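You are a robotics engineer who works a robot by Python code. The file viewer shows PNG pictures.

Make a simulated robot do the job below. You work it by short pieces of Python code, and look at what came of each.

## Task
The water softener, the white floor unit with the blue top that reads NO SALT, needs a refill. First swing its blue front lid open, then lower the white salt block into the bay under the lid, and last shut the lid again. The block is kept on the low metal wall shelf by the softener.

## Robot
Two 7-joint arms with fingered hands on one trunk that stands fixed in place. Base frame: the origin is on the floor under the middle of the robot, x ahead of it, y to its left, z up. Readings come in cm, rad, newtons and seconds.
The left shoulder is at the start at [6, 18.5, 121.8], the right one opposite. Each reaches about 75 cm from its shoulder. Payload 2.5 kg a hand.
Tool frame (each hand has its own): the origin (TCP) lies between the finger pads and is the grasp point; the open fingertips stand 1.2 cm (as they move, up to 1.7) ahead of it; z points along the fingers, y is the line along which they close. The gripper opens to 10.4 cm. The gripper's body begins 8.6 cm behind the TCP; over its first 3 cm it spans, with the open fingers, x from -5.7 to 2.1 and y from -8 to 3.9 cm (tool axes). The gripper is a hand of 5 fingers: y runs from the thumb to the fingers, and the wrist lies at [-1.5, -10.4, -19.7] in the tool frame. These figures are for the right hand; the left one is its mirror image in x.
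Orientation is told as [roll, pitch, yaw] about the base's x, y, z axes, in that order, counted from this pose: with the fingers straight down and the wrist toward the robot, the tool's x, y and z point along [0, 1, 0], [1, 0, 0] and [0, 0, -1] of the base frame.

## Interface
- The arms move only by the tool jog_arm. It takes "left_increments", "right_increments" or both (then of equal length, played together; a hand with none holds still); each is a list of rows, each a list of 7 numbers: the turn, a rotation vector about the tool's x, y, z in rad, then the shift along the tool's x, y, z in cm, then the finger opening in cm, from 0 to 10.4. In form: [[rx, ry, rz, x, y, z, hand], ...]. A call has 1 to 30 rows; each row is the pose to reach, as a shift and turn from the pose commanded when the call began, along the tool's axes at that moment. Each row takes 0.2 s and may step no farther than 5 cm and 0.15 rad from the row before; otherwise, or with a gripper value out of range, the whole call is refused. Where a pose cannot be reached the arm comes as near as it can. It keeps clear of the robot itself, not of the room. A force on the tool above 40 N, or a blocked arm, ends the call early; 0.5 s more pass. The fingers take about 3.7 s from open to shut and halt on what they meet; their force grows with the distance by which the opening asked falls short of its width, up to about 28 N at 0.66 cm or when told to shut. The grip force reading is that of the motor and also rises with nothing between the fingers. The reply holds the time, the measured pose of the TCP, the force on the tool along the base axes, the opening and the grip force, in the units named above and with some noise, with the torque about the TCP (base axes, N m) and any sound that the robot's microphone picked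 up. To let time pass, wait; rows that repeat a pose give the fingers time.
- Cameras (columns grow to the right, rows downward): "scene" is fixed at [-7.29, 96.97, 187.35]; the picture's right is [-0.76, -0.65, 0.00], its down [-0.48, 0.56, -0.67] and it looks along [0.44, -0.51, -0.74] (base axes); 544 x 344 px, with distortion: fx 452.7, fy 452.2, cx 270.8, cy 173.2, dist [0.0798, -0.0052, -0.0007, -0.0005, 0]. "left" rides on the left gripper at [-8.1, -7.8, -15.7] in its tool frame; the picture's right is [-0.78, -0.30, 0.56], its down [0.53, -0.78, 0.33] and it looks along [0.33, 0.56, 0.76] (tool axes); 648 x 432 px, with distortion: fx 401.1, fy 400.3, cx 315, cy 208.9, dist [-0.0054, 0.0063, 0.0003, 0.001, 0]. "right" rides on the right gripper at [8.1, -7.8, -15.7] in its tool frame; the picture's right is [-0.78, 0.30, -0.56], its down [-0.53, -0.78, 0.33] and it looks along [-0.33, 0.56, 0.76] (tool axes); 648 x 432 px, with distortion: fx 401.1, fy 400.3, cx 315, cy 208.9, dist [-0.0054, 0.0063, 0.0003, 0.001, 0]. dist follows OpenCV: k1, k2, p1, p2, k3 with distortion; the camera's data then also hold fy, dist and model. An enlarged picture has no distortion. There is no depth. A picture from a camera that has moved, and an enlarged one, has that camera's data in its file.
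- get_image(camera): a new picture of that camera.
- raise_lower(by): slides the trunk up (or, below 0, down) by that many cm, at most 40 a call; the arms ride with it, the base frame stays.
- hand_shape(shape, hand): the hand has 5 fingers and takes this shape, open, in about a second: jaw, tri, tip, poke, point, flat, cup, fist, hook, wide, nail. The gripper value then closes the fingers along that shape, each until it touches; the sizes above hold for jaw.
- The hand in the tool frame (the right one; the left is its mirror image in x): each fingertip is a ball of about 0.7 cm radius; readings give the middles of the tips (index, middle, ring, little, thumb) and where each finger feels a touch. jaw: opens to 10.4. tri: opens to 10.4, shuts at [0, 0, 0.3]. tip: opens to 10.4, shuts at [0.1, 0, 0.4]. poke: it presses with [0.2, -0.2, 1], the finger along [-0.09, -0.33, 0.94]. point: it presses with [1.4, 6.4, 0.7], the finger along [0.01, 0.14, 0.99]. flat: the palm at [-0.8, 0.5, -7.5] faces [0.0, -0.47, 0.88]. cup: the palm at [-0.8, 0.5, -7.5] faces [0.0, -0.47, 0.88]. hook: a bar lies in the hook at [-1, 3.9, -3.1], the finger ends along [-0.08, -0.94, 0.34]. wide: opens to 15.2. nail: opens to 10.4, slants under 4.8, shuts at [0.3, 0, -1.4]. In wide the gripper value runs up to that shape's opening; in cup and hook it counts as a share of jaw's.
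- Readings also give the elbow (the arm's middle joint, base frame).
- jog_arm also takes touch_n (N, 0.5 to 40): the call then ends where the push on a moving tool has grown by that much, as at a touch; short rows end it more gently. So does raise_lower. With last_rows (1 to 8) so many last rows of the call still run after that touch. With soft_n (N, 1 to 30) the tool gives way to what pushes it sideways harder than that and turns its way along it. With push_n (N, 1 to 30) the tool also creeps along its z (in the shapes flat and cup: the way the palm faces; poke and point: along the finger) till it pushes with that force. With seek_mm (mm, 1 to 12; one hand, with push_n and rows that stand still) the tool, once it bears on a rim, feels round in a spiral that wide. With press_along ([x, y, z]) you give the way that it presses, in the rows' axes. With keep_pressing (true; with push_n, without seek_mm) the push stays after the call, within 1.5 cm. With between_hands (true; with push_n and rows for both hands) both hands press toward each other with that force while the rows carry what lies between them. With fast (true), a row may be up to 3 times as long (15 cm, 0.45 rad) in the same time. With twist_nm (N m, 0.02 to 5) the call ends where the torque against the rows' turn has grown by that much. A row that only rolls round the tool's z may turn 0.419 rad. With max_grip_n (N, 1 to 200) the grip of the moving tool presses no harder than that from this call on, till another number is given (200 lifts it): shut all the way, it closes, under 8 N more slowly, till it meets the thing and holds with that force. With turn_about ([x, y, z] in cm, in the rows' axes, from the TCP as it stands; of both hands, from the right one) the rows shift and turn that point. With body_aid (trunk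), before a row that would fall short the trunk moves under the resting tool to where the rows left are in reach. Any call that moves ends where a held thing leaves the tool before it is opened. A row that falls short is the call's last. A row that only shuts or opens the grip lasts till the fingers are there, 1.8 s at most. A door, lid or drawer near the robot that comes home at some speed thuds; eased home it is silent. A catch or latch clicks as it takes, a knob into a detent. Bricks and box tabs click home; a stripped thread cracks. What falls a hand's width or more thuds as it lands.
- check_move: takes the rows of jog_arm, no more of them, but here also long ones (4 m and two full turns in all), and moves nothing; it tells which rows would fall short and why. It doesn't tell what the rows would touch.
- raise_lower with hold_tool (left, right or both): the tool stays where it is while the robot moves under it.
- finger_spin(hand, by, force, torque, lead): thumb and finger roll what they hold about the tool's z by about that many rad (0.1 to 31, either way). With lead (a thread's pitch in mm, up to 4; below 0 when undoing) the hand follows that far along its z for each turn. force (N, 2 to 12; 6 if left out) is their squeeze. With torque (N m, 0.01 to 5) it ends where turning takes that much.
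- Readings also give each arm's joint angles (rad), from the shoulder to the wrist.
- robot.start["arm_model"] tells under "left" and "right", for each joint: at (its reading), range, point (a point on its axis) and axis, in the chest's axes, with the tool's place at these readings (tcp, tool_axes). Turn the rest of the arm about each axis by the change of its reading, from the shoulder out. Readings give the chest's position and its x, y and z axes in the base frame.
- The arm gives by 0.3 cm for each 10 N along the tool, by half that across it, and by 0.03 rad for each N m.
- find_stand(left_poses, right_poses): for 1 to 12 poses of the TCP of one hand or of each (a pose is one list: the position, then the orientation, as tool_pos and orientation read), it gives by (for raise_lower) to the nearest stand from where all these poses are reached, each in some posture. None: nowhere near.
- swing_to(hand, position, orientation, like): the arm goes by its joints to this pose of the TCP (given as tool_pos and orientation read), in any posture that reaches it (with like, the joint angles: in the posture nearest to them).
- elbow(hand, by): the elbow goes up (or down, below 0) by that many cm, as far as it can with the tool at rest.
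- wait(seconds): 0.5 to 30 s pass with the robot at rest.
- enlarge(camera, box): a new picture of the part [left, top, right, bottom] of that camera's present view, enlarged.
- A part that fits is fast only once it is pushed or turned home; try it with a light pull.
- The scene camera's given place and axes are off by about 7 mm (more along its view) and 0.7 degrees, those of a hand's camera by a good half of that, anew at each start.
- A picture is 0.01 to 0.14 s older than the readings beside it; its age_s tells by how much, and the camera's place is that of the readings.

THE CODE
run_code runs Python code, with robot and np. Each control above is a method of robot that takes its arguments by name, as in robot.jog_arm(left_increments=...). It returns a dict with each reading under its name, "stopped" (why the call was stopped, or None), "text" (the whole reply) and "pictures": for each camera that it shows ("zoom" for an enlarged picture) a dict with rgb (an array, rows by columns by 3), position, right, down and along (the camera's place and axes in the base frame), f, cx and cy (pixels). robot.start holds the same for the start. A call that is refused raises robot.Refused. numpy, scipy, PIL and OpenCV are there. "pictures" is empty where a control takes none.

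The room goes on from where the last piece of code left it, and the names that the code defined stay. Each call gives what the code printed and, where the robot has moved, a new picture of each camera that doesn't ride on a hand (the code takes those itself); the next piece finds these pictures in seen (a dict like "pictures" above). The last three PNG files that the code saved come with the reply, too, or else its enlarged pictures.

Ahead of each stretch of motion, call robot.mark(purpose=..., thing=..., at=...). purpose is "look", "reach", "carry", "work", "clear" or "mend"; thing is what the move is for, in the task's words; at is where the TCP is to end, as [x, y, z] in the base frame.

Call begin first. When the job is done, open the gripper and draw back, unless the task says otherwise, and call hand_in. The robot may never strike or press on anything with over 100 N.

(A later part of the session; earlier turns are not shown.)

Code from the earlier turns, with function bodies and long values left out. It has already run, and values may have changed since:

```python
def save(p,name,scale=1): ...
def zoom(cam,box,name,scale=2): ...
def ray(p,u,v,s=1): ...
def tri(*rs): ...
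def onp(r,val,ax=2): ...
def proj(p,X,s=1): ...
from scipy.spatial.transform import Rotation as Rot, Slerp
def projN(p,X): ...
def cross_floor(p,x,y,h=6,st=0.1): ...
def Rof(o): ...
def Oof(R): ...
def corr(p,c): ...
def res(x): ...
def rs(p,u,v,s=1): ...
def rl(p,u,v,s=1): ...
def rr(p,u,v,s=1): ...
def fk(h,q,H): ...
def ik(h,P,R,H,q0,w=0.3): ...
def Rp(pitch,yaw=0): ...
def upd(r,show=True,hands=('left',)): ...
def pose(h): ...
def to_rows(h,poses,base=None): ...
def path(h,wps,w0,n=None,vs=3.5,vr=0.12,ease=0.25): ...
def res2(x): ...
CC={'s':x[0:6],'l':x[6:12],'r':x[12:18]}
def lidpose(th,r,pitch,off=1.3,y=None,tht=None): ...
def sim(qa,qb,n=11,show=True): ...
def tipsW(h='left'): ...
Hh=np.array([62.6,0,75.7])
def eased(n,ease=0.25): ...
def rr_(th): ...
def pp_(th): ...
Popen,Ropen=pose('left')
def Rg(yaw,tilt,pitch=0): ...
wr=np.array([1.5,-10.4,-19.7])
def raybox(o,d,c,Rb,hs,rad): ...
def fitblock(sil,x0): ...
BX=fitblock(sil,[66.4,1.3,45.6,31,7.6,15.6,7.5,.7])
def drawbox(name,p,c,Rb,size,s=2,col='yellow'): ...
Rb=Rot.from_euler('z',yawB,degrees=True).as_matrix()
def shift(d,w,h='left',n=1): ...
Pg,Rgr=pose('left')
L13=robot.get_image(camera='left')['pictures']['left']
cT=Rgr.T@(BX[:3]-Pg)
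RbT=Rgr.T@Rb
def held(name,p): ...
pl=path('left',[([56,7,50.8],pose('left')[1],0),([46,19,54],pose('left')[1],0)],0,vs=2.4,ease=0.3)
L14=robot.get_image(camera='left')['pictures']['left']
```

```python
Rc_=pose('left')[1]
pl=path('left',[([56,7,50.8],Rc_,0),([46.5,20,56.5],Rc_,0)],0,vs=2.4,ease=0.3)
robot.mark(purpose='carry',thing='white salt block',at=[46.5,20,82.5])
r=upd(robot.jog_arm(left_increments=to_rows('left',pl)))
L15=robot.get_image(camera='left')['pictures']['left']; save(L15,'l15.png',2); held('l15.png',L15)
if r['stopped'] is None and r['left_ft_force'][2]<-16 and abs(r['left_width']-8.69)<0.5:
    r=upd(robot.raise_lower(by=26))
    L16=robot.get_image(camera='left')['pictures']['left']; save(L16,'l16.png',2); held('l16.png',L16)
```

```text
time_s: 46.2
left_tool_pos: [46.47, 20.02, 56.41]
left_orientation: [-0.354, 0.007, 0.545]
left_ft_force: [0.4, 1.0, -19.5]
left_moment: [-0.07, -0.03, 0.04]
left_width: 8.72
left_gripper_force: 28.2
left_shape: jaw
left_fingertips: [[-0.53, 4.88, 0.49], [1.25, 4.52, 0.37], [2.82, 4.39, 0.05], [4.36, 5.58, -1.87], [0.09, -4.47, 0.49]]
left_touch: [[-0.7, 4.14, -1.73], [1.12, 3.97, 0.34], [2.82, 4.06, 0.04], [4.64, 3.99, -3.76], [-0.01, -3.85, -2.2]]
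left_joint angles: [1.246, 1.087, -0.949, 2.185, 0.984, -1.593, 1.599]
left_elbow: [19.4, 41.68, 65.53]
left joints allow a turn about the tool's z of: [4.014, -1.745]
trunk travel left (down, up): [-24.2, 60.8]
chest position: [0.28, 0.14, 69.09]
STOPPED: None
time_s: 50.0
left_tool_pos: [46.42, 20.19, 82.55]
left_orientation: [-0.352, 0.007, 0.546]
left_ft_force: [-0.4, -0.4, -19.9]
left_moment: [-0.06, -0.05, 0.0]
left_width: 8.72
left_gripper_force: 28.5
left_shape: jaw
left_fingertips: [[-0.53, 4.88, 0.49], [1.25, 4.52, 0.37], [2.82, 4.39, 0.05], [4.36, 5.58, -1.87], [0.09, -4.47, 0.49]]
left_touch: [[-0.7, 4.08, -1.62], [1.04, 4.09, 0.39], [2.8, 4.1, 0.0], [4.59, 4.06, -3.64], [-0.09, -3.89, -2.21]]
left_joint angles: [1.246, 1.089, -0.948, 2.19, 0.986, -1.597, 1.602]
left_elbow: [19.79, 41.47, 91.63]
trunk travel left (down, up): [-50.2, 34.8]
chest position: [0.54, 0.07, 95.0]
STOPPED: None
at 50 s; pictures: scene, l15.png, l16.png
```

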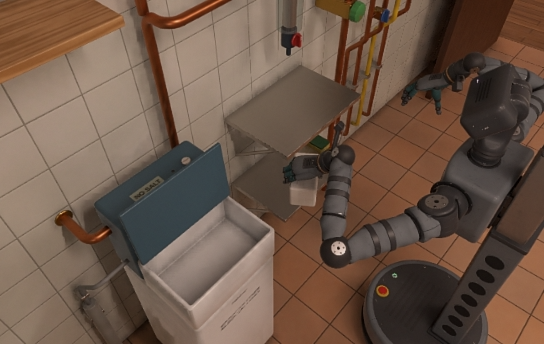

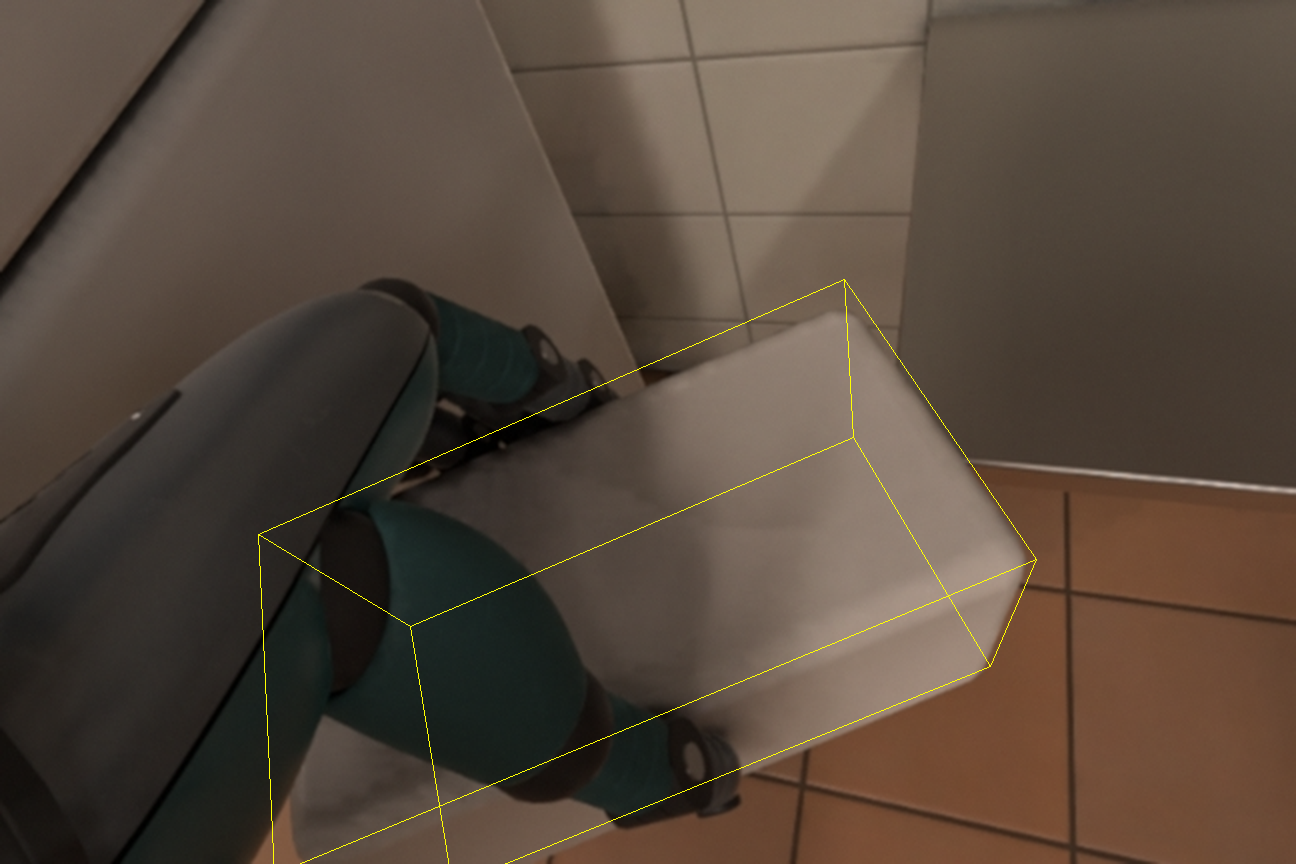

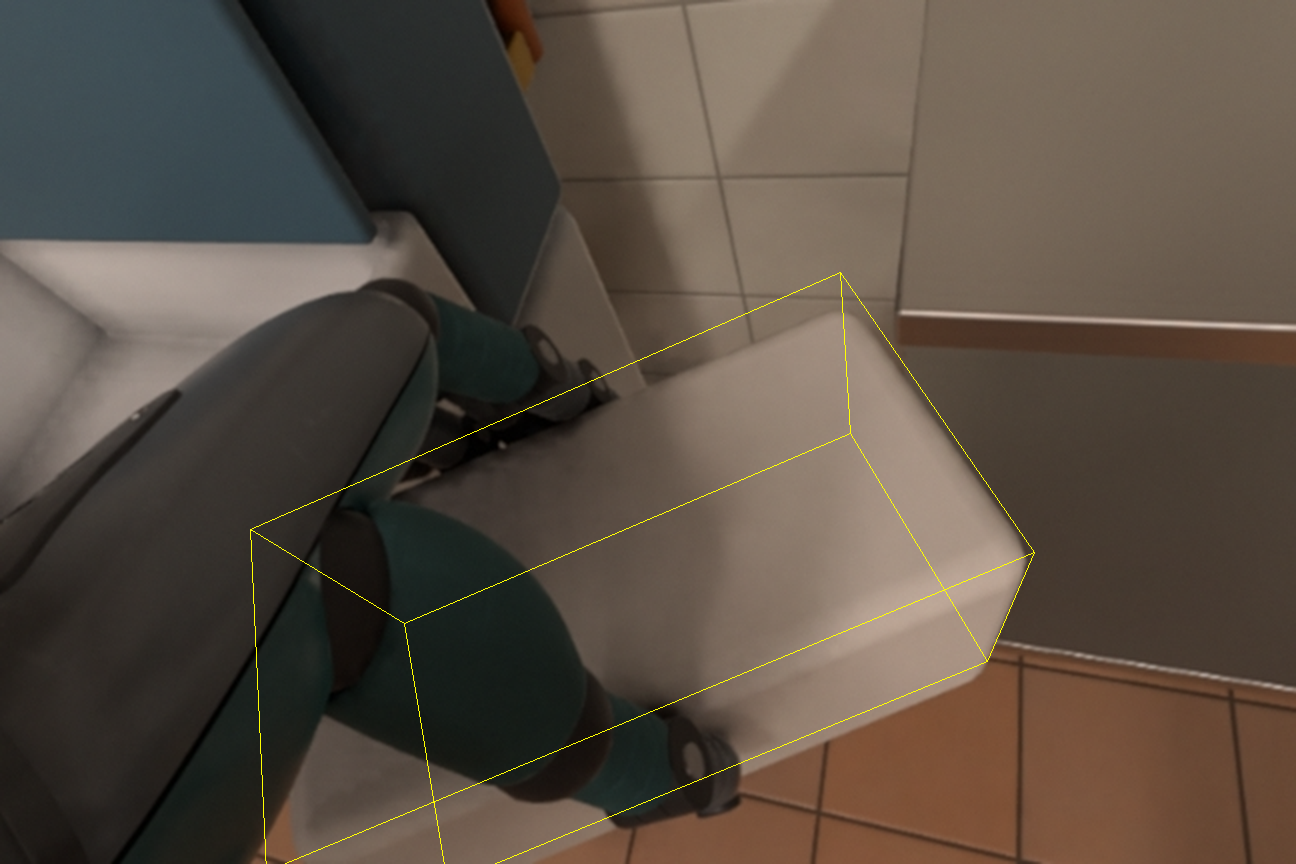

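```python
RP=Rg(22,20); PB=np.array([53.0,50.6,0])
pl=path('left',[([49,32,84.6],Rg(28,20),0),([52.4,46,84.6],Rg(23,20),0),(PB+[0,0,83],RP,0)],0,vs=2.4,ease=0.3)
c=robot.check_move(left_increments=to_rows('left',pl+[(PB+[0,0,z],RP,0) for z in (79,75,71,68)]))['text']; print(len(pl),c)
if c.startswith('every'):
    robot.mark(purpose='carry',thing='white salt block',at=[53,50.6,69])
    r=upd(robot.jog_arm(left_increments=to_rows('left',pl)))
    L17=robot.get_image(camera='left')['pictures']['left']; save(L17,'l17.png',2); held('l17.png',L17)
    drawbox('l17.png',corr(L17,CC['l']),np.array([54.1,55.1,68.9]),np.eye(3),np.array([20,31.8,12]),col='cyan')
    Zp=zoom('scene',[125,150,305,325],'zp.png')
    P,R=pose('left'); drawbox('zp.png',corr(Zp,CC['s']),P+R@cT,R@RbT,BX[4:7]); drawbox('zp.png',corr(Zp,CC['s']),np.array([54.1,55.1,68.9]),np.eye(3),np.array([20,31.8,12]),col='cyan')
```

```text
19 every row is in reach
left fingertips at the last pose, as now bent (base frame): [[57.9, 51.7, 67.6], [56.9, 53.0, 67.1], [56.3, 54.5, 66.9], [56.6, 56.9, 68.2], [49.0, 48.6, 67.4]]
time_s: 54.8
left_tool_pos: [53.0, 50.41, 82.86]
left_orientation: [-0.348, -0.003, 0.389]
left_ft_force: [0.2, -0.7, -20.0]
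left_moment: [-0.02, -0.05, 0.02]
left_width: 8.72
left_gripper_force: 28.2
left_shape: jaw
left_fingertips: [[-0.53, 4.88, 0.49], [1.25, 4.52, 0.37], [2.82, 4.39, 0.05], [4.36, 5.58, -1.87], [0.09, -4.47, 0.49]]
left_touch: [[-0.69, 4.24, -1.64], [1.09, 3.93, 0.37], [2.71, 3.99, 0.03], [4.65, 4.04, -3.67], [0.01, -3.9, -2.21]]
left_joint angles: [1.34, 1.168, -0.819, 0.883, 1.435, -1.248, 0.112]
left_elbow: [17.84, 43.0, 92.99]
left joints allow a turn about the tool's z of: [0.349, -1.222]
trunk travel left (down, up): [-50.2, 34.8]
chest position: [0.43, 0.31, 94.62]
STOPPED: None
zp.png (346, 544, 3) {'f': 899.7, 'cx': 381.6, 'cy': 46.1}
at 55 s; pictures: scene, l17.png, zp.png
```

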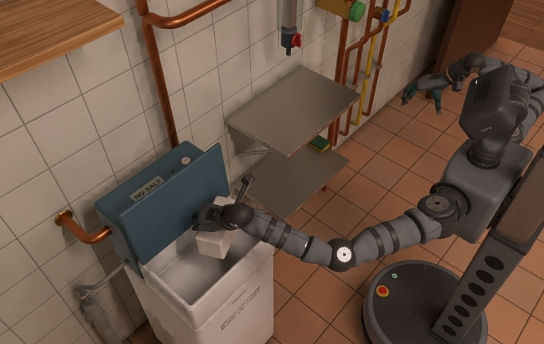

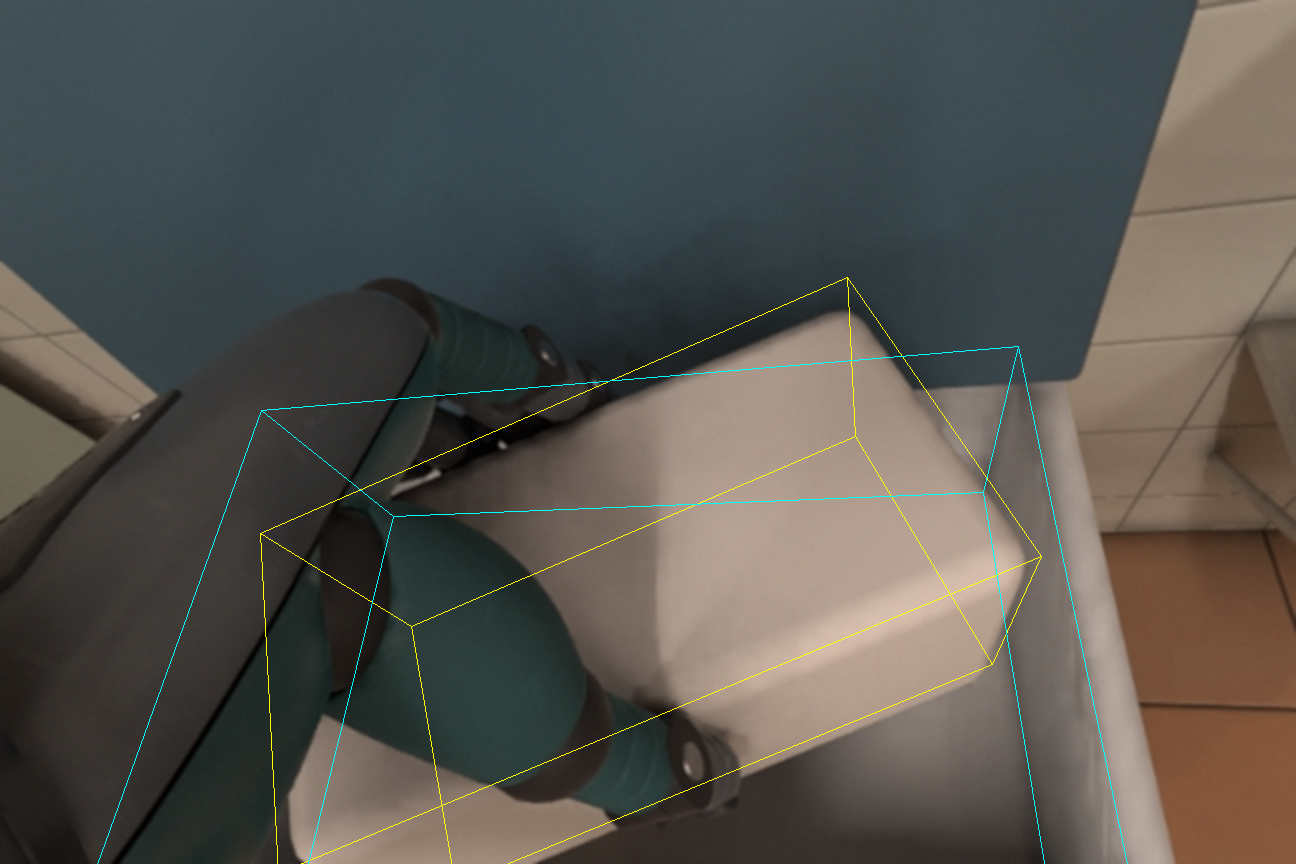

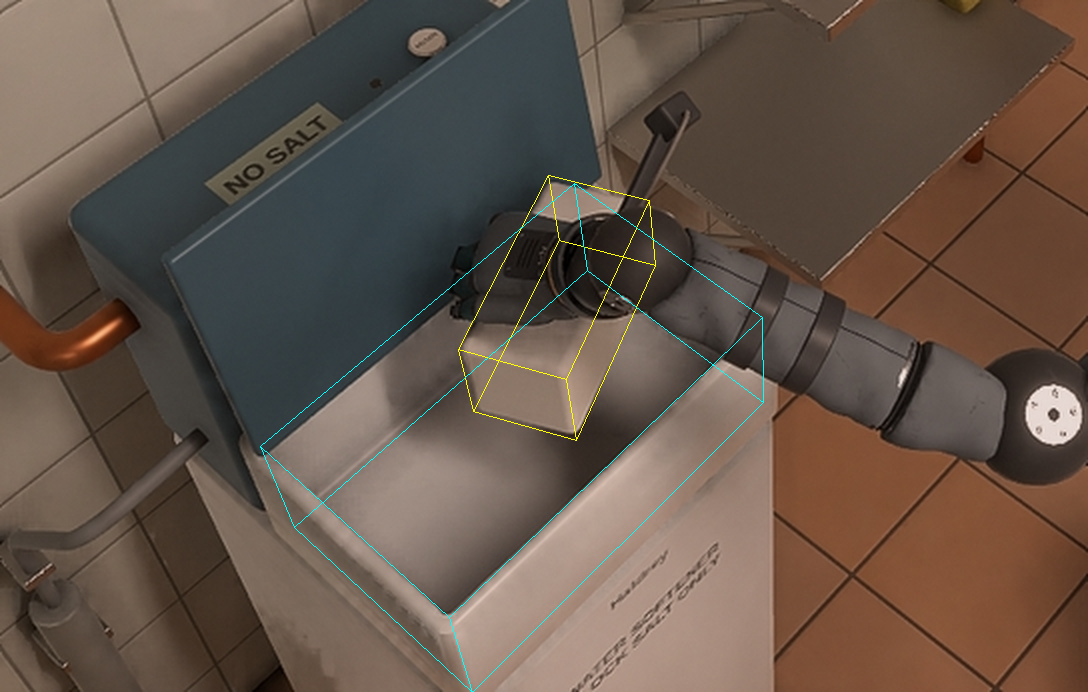

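```python
robot.mark(purpose='carry',thing='white salt block',at=[53.3,50.6,69.3])
pl=path('left',[([53.0,50.5,77],RP,0),([53.3,50.6,71.3],RP,0)],0,vs=1.8,ease=0.3)
r=upd(robot.jog_arm(left_increments=to_rows('left',pl)))
if r['stopped'] is None and r['left_ft_force'][2]<-16:
    r=upd(robot.jog_arm(left_increments=shift([0,0,-4],0,n=13),touch_n=15))
L18=robot.get_image(camera='left')['pictures']['left']; save(L18,'l18.png',2); held('l18.png',L18)
Zp=zoom('scene',[125,170,305,325],'zp.png')
```

```text
time_s: 58.0
left_tool_pos: [53.4, 50.73, 71.31]
left_orientation: [-0.351, 0.001, 0.379]
left_ft_force: [-0.5, 0.8, -19.2]
left_moment: [-0.07, 0.01, 0.03]
left_width: 8.75
left_gripper_force: 27.8
left_shape: jaw
left_fingertips: [[-0.53, 4.88, 0.49], [1.25, 4.52, 0.37], [2.82, 4.39, 0.05], [4.36, 5.58, -1.87], [0.09, -4.48, 0.51]]
left_touch: [[-0.66, 4.18, -1.56], [1.02, 4.01, 0.37], [2.71, 4.02, -0.07], [4.57, 4.0, -3.73], [0.01, -3.91, -2.3]]
left_joint angles: [1.014, 1.129, -0.771, 0.82, 1.569, -0.976, -0.017]
left_elbow: [17.33, 42.18, 89.11]
left joints allow a turn about the tool's z of: [0.349, -1.222]
trunk travel left (down, up): [-50.2, 34.8]
chest position: [0.44, 0.31, 94.62]
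STOPPED: None
time_s: 60.8
left_tool_pos: [53.57, 50.71, 69.25]
left_orientation: [-0.355, -0.02, 0.381]
left_ft_force: [0.1, 0.6, -11.4]
left_moment: [0.01, -0.36, 0.07]
left_width: 8.75
left_gripper_force: 28.3
left_shape: jaw
left_fingertips: [[-0.53, 4.88, 0.49], [1.07, 4.53, 0.34], [2.69, 4.45, 0.11], [4.32, 5.52, -1.76], [0.04, -4.49, 0.49]]
left_touch: [[-0.78, 4.24, -1.69], [1.09, 3.93, 0.37], [2.68, 4.12, -0.02], [4.52, 3.96, -3.63], [0.02, -3.91, -2.25]]
left_joint angles: [0.948, 1.112, -0.745, 0.805, 1.597, -0.911, -0.056]
left_elbow: [17.74, 41.98, 88.28]
left joints allow a turn about the tool's z of: [0.175, -1.222]
trunk travel left (down, up): [-50.3, 34.7]
chest position: [0.34, 0.3, 94.68]
stopped in row 12 (left hand): the force on the tool changed by as much as was asked; the commanded pose now lies on the row's line, as far along as the tool got
STOPPED: stopped in row 12 (left hand): the force on the tool changed by as much as was asked; the commanded pose now lies on the row's line, as far along as the tool got
zp.png (346, 544, 3) {'f': 1017.0, 'cx': 395.9, 'cy': 7.0}
at 61 s; pictures: scene, l18.png, zp.png
```

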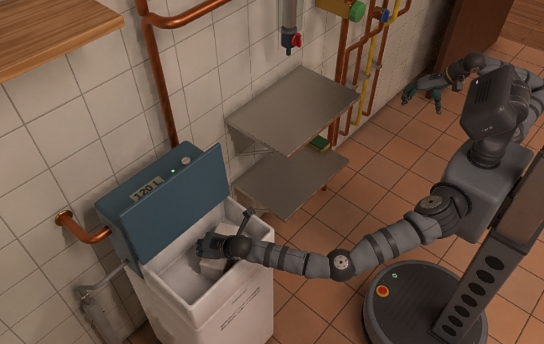

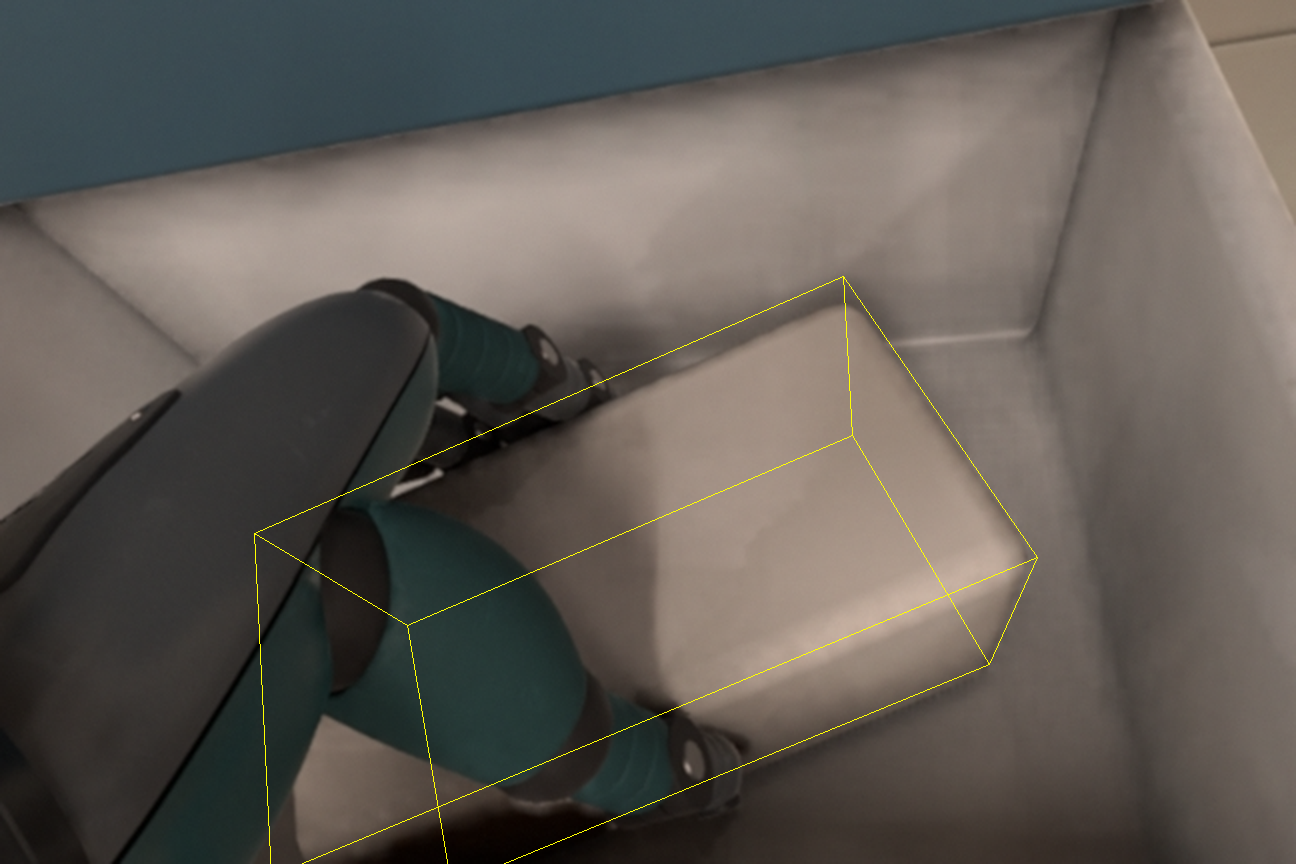

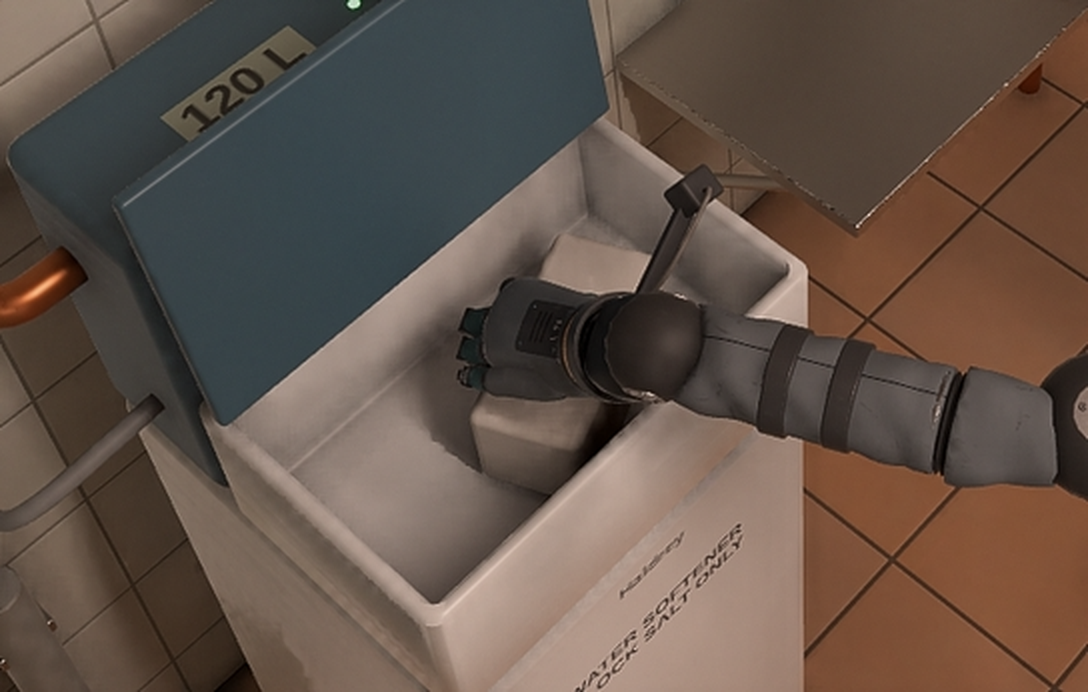

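```python
robot.mark(purpose='carry',thing='white salt block',at=[53.5,50.7,69.0])
r=upd(robot.jog_arm(left_increments=shift([0,0,-0.35],0,n=1)))
robot.mark(purpose='clear',thing='white salt block',at=[53.3,50.5,73])
P,R=pose('left')
rows=[[0,0,0,0,0,0,10.4]]+[[0,0,0,*map(float,R.T@np.array([0,0,z])),10.4] for z in (0.6,1.6,3.0,4.5)]
r=upd(robot.jog_arm(left_increments=rows))
L19=robot.get_image(camera='left')['pictures']['left']; save(L19,'l19.png',2)
```

```text
time_s: 61.2
left_tool_pos: [53.54, 50.68, 69.21]
left_orientation: [-0.352, -0.022, 0.383]
left_ft_force: [-0.8, 2.0, -8.3]
left_moment: [0.05, -0.47, 0.05]
left_width: 8.75
left_gripper_force: 28.0
left_shape: jaw
left_fingertips: [[-0.53, 4.88, 0.49], [1.07, 4.53, 0.34], [2.69, 4.45, 0.11], [4.32, 5.52, -1.76], [0.04, -4.49, 0.49]]
left_touch: [[-0.74, 4.17, -1.72], [1.09, 4.08, 0.45], [2.72, 3.97, 0.01], [4.61, 3.99, -3.65], [0.06, -3.93, -2.21]]
left_joint angles: [0.942, 1.112, -0.745, 0.806, 1.597, -0.906, -0.056]
left_elbow: [17.3, 41.99, 87.83]
left joints allow a turn about the tool's z of: [0.175, -1.222]
trunk travel left (down, up): [-50.3, 34.7]
chest position: [0.34, 0.28, 94.73]
STOPPED: None
time_s: 66.1
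left_tool_pos: [53.49, 50.65, 73.17]
left_orientation: [-0.351, -0.003, 0.378]
left_ft_force: [1.3, -0.6, -0.1]
left_moment: [0.0, -0.03, 0.01]
left_width: 10.09
left_gripper_force: 0.2
left_shape: jaw
left_fingertips: [[-0.61, 5.77, 0.3], [1.11, 5.92, 0.45], [2.81, 6.03, 0.15], [4.26, 5.83, -1.94], [-0.08, -5.86, 0.17]]
left_joint angles: [1.047, 1.126, -0.745, 0.82, 1.531, -1.019, -0.003]
left_elbow: [18.27, 42.29, 89.76]
left joints allow a turn about the tool's z of: [0.349, -1.222]
trunk travel left (down, up): [-50.3, 34.7]
chest position: [0.29, 0.02, 94.73]
STOPPED: None
at 66 s; pictures: scene, l19.png
```

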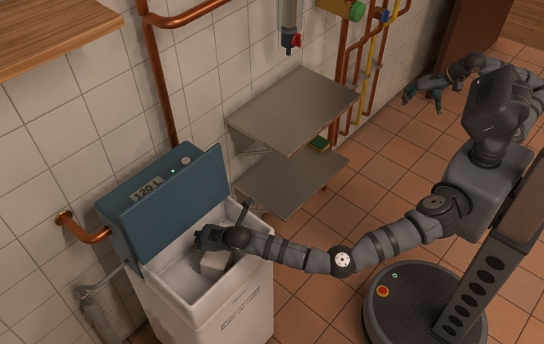

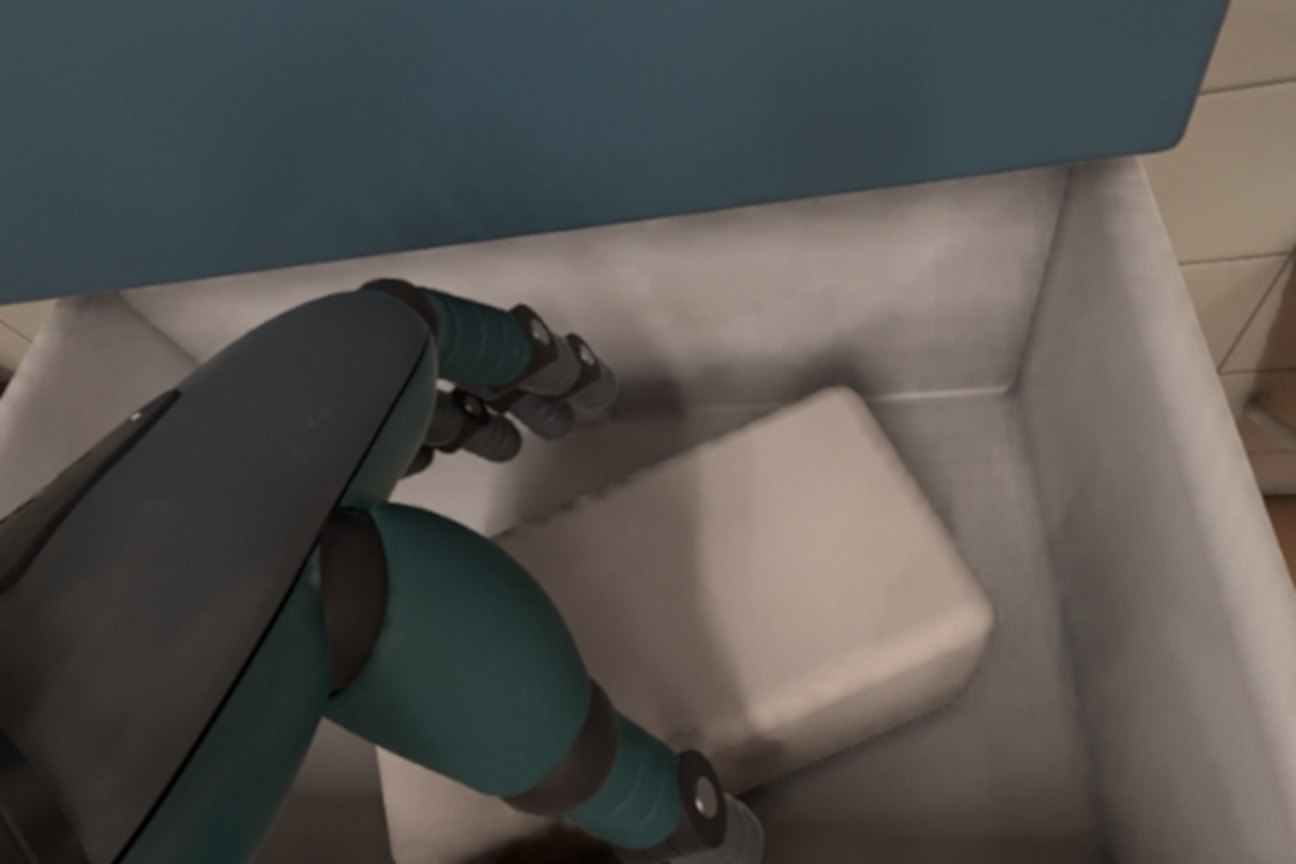

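```python
P,R=pose('left'); Ro=Rp(34)
sl=Slerp([0,1],Rot.from_matrix([R,Ro]))
def rc_(th): return np.interp(th,[0,5,12,30,60,100],[20.75,20.75,20.4,19.4,18.4,17.0])
Pc,Rc2=lidpose(94,rc_(94),pp_(94),off=1.75); print(Pc,Popen)
pl=path('left',[([53,50,80],sl(0.12).as_matrix(),8.5),([54,47.5,93],sl(0.8).as_matrix(),6.0),([57.5,46.3,98.6],Ro,5.2),([63.4,46,98.4],Ro,5.0)],10.4,vs=3.0)
arc=[(*lidpose(t,rc_(t),pp_(t)),2.8) for t in np.linspace(94,0,12)]
c=robot.check_move(left_increments=to_rows('left',pl+arc))['text']; print(len(pl),c)
for p,R_,w in pl: print(p,round(w,1),p+R_@[1,w/2+.7,.4],p+R_@[0,4.5,-3.4])
if c.startswith('every'):
    robot.mark(purpose='reach',thing='blue front lid',at=[float(v) for v in Pc])
    r=upd(robot.jog_arm(left_increments=to_rows('left',pl)))
    print(tipsW())
    L20=robot.get_image(camera='left')['pictures']['left']; save(L20,'l20.png',1.5)
    Zp=zoom('scene',[100,120,300,330],'zp.png')
```

```text
[63.73 46.   94.48] [64.16 45.92 94.8 ]
15 every row is in reach
left fingertips at the last pose, as now bent (base frame): [[45.2, 45.4, 81.6], [45.3, 47.1, 81.7], [45.1, 48.8, 81.9], [43.2, 50.3, 82.5], [40.2, 46.0, 71.0]]
[53.43 50.62 73.69] 10.2 [58.55 53.5  73.02] [57.16 53.34 76.92]
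[53.29 50.52 74.95] 9.9 [58.26 53.31 74.37] [57.   53.19 78.25]
[53.11 50.34 76.96] 9.3 [57.85 52.99 76.5 ] [56.79 52.92 80.37]
[53.   50.04 79.64] 8.6 [57.45 52.53 79.32] [56.62 52.51 83.19]
[53.04 49.64 82.45] 8.0 [57.28 51.89 82.52] [56.48 51.77 86.37]
[53.17 49.13 85.29] 7.4 [57.2  51.12 85.75] [56.38 50.86 89.59]
[53.39 48.55 88.11] 6.8 [57.19 50.29 88.9 ] [56.33 49.88 92.73]
[53.69 47.96 90.84] 6.4 [57.26 49.46 91.92] [56.32 48.88 95.74]
[54.09 47.41 93.44] 5.9 [57.44 48.7  94.75] [56.4  47.94 98.56]
[55.25 46.83 96.48] 5.5 [58.4  47.98 97.88] [ 57.35  47.12 101.71]
[57.08 46.36 98.52] 5.2 [ 60.07  47.38 100.01] [ 58.96  46.41 103.84]
[59.22 46.14 98.59] 5.1 [ 62.14  47.14 100.08] [ 61.05  46.14 103.93]
[61.31 46.04 98.53] 5.0 [ 64.19  47.04 100.  ] [ 63.14  46.04 103.87]
[62.77 46.   98.45] 5.0 [65.65 47.   99.91] [ 64.6   46.   103.78]
[63.4 46.  98.4] 5.0 [66.28 47.   99.86] [ 65.23  46.   103.74]
time_s: 70.0
left_tool_pos: [63.45, 45.87, 98.36]
left_orientation: [-0.009, -0.594, 0.004]
left_ft_force: [-0.2, -0.3, -0.1]
left_moment: [-0.03, -0.01, -0.02]
left_width: 4.99
left_gripper_force: 0.1
left_shape: jaw
left_fingertips: [[-0.64, 3.18, 0.36], [1.09, 3.29, 0.42], [2.68, 3.27, 0.12], [4.21, 3.52, -1.32], [0.01, -3.34, 0.27]]
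left_joint angles: [1.522, 0.935, -0.658, 0.864, 1.241, -0.97, -0.298]
left_elbow: [23.16, 39.75, 95.54]
left joints allow a turn about the tool's z of: [0.175, -1.571]
trunk travel left (down, up): [-50.3, 34.7]
chest position: [0.28, 0.02, 94.89]
STOPPED: None
[[ 66.29  45.24  99.85]
 [ 66.41  46.97  99.85]
 [ 66.23  48.56 100.07]
 [ 65.63  50.1  101.39]
 [ 60.83  45.87  96.27]]
zp.png (346, 544, 3) {'f': 749.6, 'cx': 387.3, 'cy': 87.9}
at 70 s; pictures: scene, l20.png, zp.png
```

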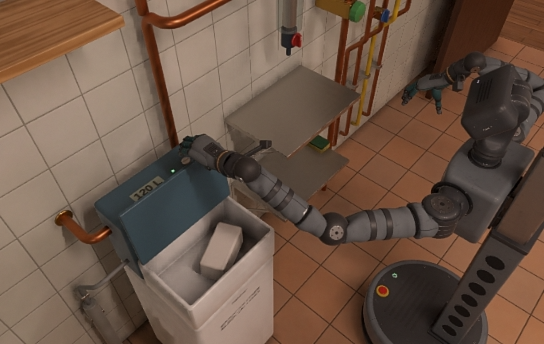

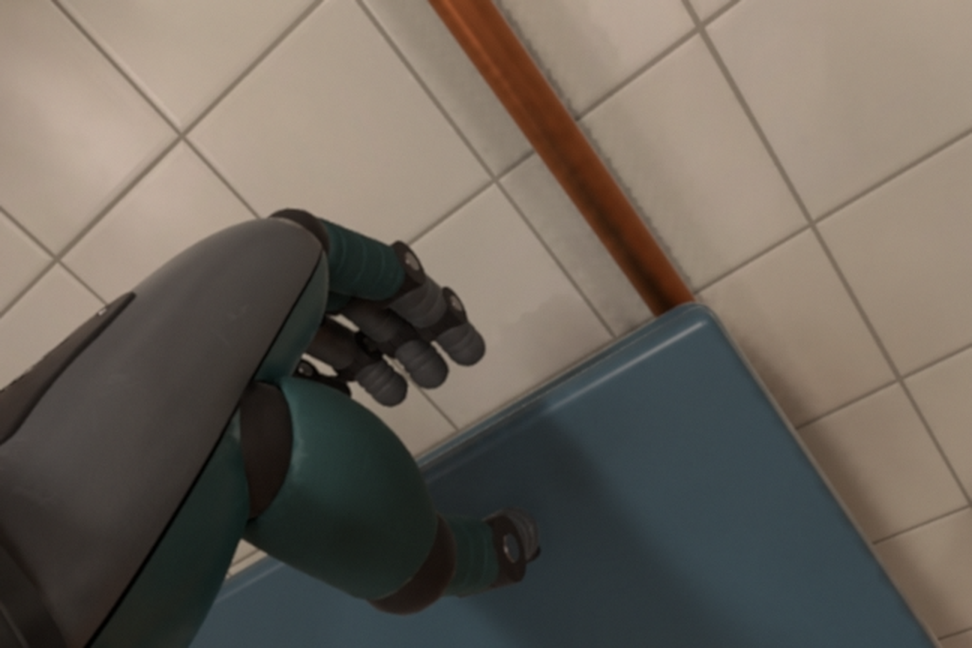

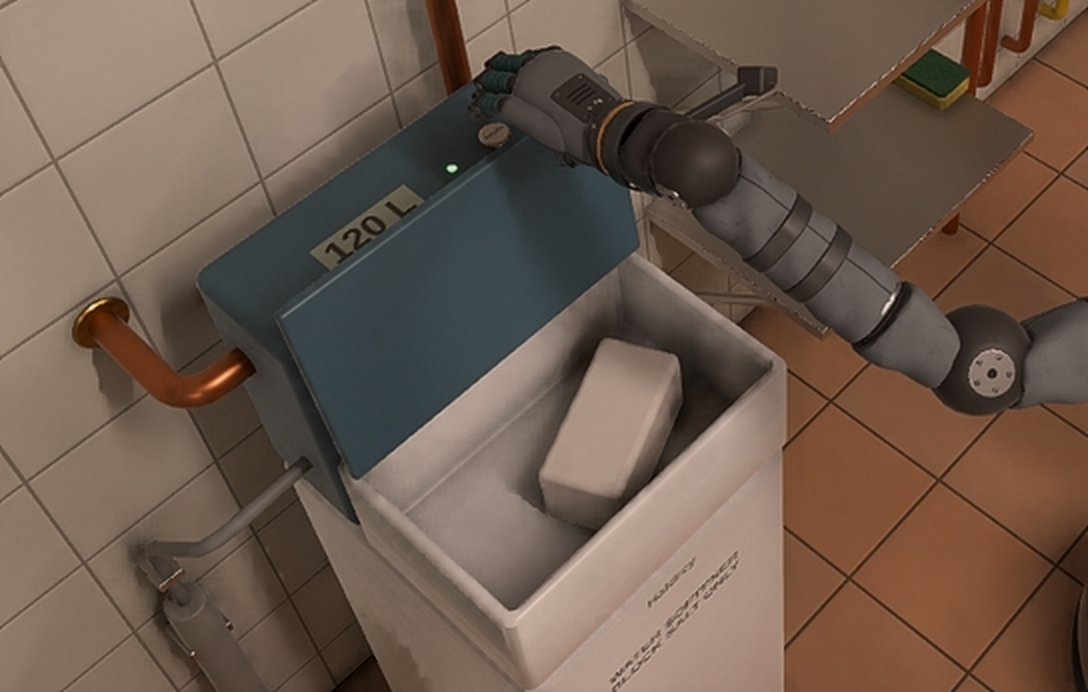

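```python
P,R=pose('left')
Pc2=Pc+[0.15,0,0]
dn=[(P+(Pc2-P)*f,Rc2,w) for f,w in zip((0.15,0.42,0.72,0.92,1.0),(4.5,4.0,3.5,3.1,2.8))]
arc=[(*lidpose(t,rc_(t),pp_(t),off=1.6),2.8) for t in 94-(94-9)*eased(25)]
c=robot.check_move(left_increments=to_rows('left',dn+arc))['text']; print(c)
if c.startswith('every'):
    robot.mark(purpose='reach',thing='blue front lid',at=[float(v) for v in Pc2])
    r=upd(robot.jog_arm(left_increments=to_rows('left',dn))); print(tipsW())
    if r['stopped'] is None and np.linalg.norm(r['left_ft_force'])<5:
        robot.mark(purpose='work',thing='blue front lid',at=[float(v) for v in arc[-1][0]])
        r=upd(robot.jog_arm(left_increments=to_rows('left',arc))); print(tipsW())
    L21=robot.get_image(camera='left')['pictures']['left']; save(L21,'l21.png',1.5)
    Zp=zoom('scene',[100,120,300,330],'zp.png')
```

```text
every row is in reach
left fingertips at the last pose, as now bent (base frame): [[44.6, 45.6, 82.1], [44.6, 47.3, 82.2], [44.4, 48.9, 82.3], [43.2, 50.4, 83.2], [41.5, 46.2, 76.4]]
time_s: 71.5
left_tool_pos: [63.75, 46.27, 94.46]
left_orientation: [0.011, -0.589, -0.007]
left_ft_force: [-1.4, 0.1, 1.3]
left_moment: [0.07, 0.35, -0.06]
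left_width: 2.63
left_gripper_force: 8.6
left_shape: jaw
left_fingertips: [[-0.64, 1.78, 0.31], [1.06, 1.71, 0.21], [2.75, 1.82, 0.12], [4.17, 2.64, -1.35], [-0.1, -1.53, 0.15]]
left_touch: [[-0.82, 2.46, -2.1], -, -, [4.37, 2.48, -2.09], [-0.09, -1.05, 0.48]]
left_joint angles: [1.398, 0.962, -0.637, 0.911, 1.271, -0.897, -0.311]
left_elbow: [22.51, 40.28, 93.55]
left joints allow a turn about the tool's z of: [0.349, -1.745]
trunk travel left (down, up): [-50.3, 34.7]
chest position: [0.24, 0.15, 94.9]
STOPPED: None
[[65.4  45.62 95.19]
 [65.29 47.32 95.25]
 [65.33 49.01 95.4 ]
 [65.2  50.41 97.09]
 [62.56 46.18 93.48]]
time_s: 73.1
left_tool_pos: [59.6, 46.02, 94.44]
left_orientation: [-0.007, -0.68, 0.004]
left_ft_force: [0.0, 0.4, 0.1]
left_moment: [0.0, -0.01, 0.0]
left_width: 2.77
left_gripper_force: 0.1
left_shape: jaw
left_fingertips: [[-0.56, 1.97, 0.42], [1.1, 1.99, 0.25], [2.64, 2.2, 0.09], [4.29, 2.35, -1.21], [-0.04, -2.18, 0.28]]
left_joint angles: [1.162, 1.213, -0.618, 1.269, 1.374, -0.737, -0.122]
left_elbow: [16.45, 43.3, 92.06]
left joints allow a turn about the tool's z of: [0.698, -2.094]
trunk travel left (down, up): [-50.2, 34.8]
chest position: [0.28, 0.09, 94.77]
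stopped in row 6 (left hand): the held thing left the tool; the commanded pose is now the measured one
STOPPED: stopped in row 6 (left hand): the held thing left the tool; the commanded pose is now the measured one
[[61.4  45.46 95.36]
 [61.3  47.13 95.49]
 [61.37 48.67 95.74]
 [60.67 50.32 96.84]
 [58.08 45.97 92.85]]
zp.png (346, 544, 3) {'f': 749.6, 'cx': 387.3, 'cy': 87.9}
at 73 s; pictures: scene, l21.png, zp.png
```

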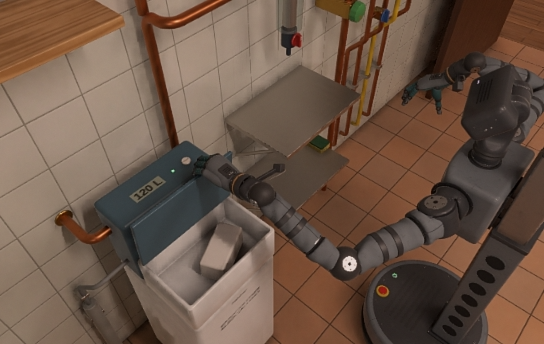

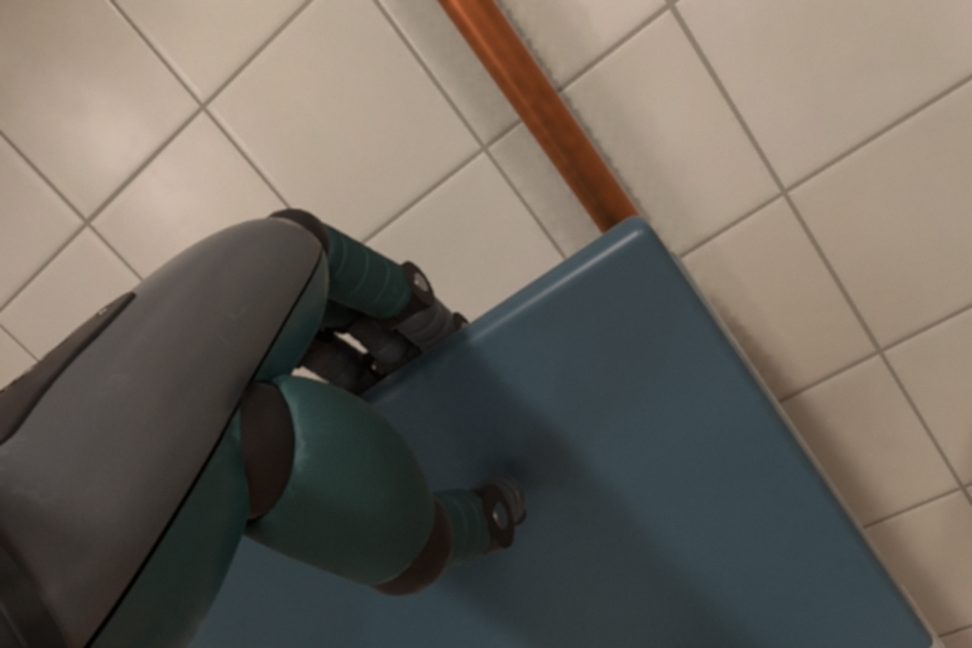

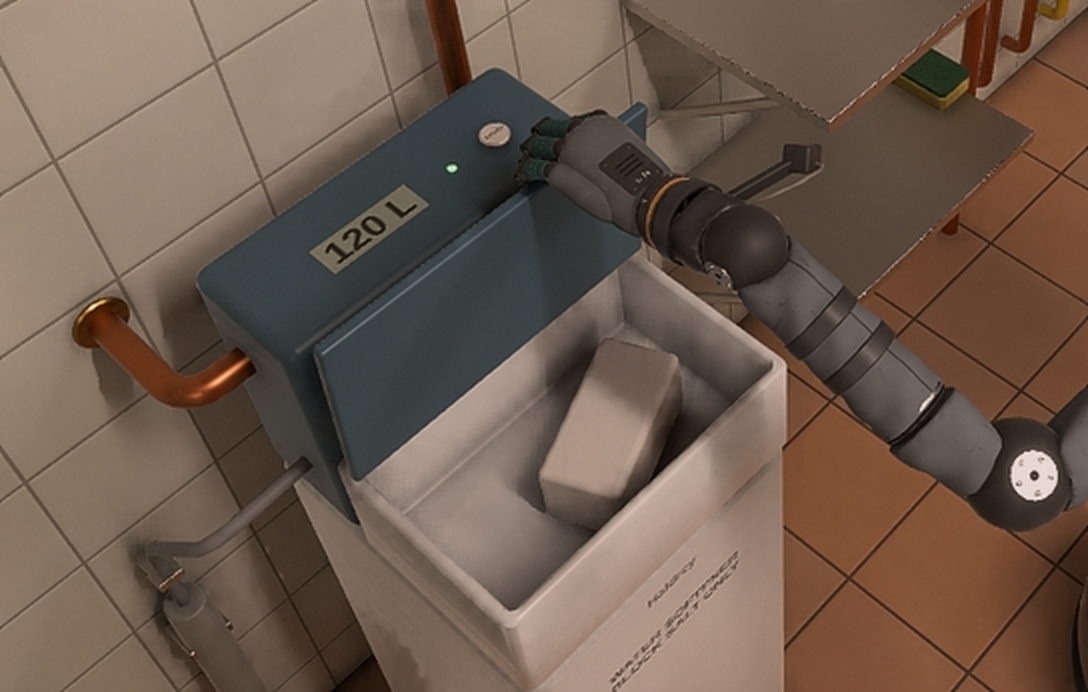

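```python
T=tipsW(); v=T[4]-Hh; a0=np.degrees(np.arctan2(v[2],-v[0])+np.arcsin(1.6/np.hypot(v[0],v[2]))); print(a0)
arc=[(*lidpose(t,rc_(t),pp_(t),off=1.6),2.8) for t in a0-(a0-8)*eased(21)]
robot.mark(purpose='work',thing='blue front lid',at=[float(v) for v in arc[-1][0]])
r=upd(robot.jog_arm(left_increments=to_rows('left',arc))); print(tipsW())
L21=robot.get_image(camera='left')['pictures']['left']; save(L21,'l21.png',1.5)
Zp=zoom('scene',[100,120,330,330],'zp.png')
```

```text
80.41495520173085
time_s: 77.9
left_tool_pos: [42.63, 45.93, 79.07]
left_orientation: [0.005, -1.086, -0.005]
left_ft_force: [0.6, 0.0, -0.5]
left_moment: [-0.01, 0.0, 0.01]
left_width: 2.77
left_gripper_force: 0.1
left_shape: jaw
left_fingertips: [[-0.56, 1.97, 0.42], [1.1, 1.99, 0.25], [2.64, 2.2, 0.09], [4.3, 2.31, -1.23], [-0.04, -2.18, 0.28]]
left_touch: [-, -, -, -, [0.05, -1.6, -0.14]]
left_joint angles: [0.761, 1.805, -1.588, 1.799, 1.564, 0.99, 0.003]
left_elbow: [2.82, 45.36, 97.9]
left joints allow a turn about the tool's z of: [4.363, -1.222]
trunk travel left (down, up): [-50.2, 34.8]
chest position: [0.07, 0.08, 94.69]
STOPPED: None
[[43.92 45.37 80.62]
 [43.78 47.03 80.72]
 [43.74 48.56 80.98]
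 [42.62 50.22 81.7 ]
 [41.86 45.9  77.01]]
zp.png (346, 544, 3) {'f': 750.2, 'cx': 362.7, 'cy': 88.0}
at 78 s; pictures: scene, l21.png, zp.png
```

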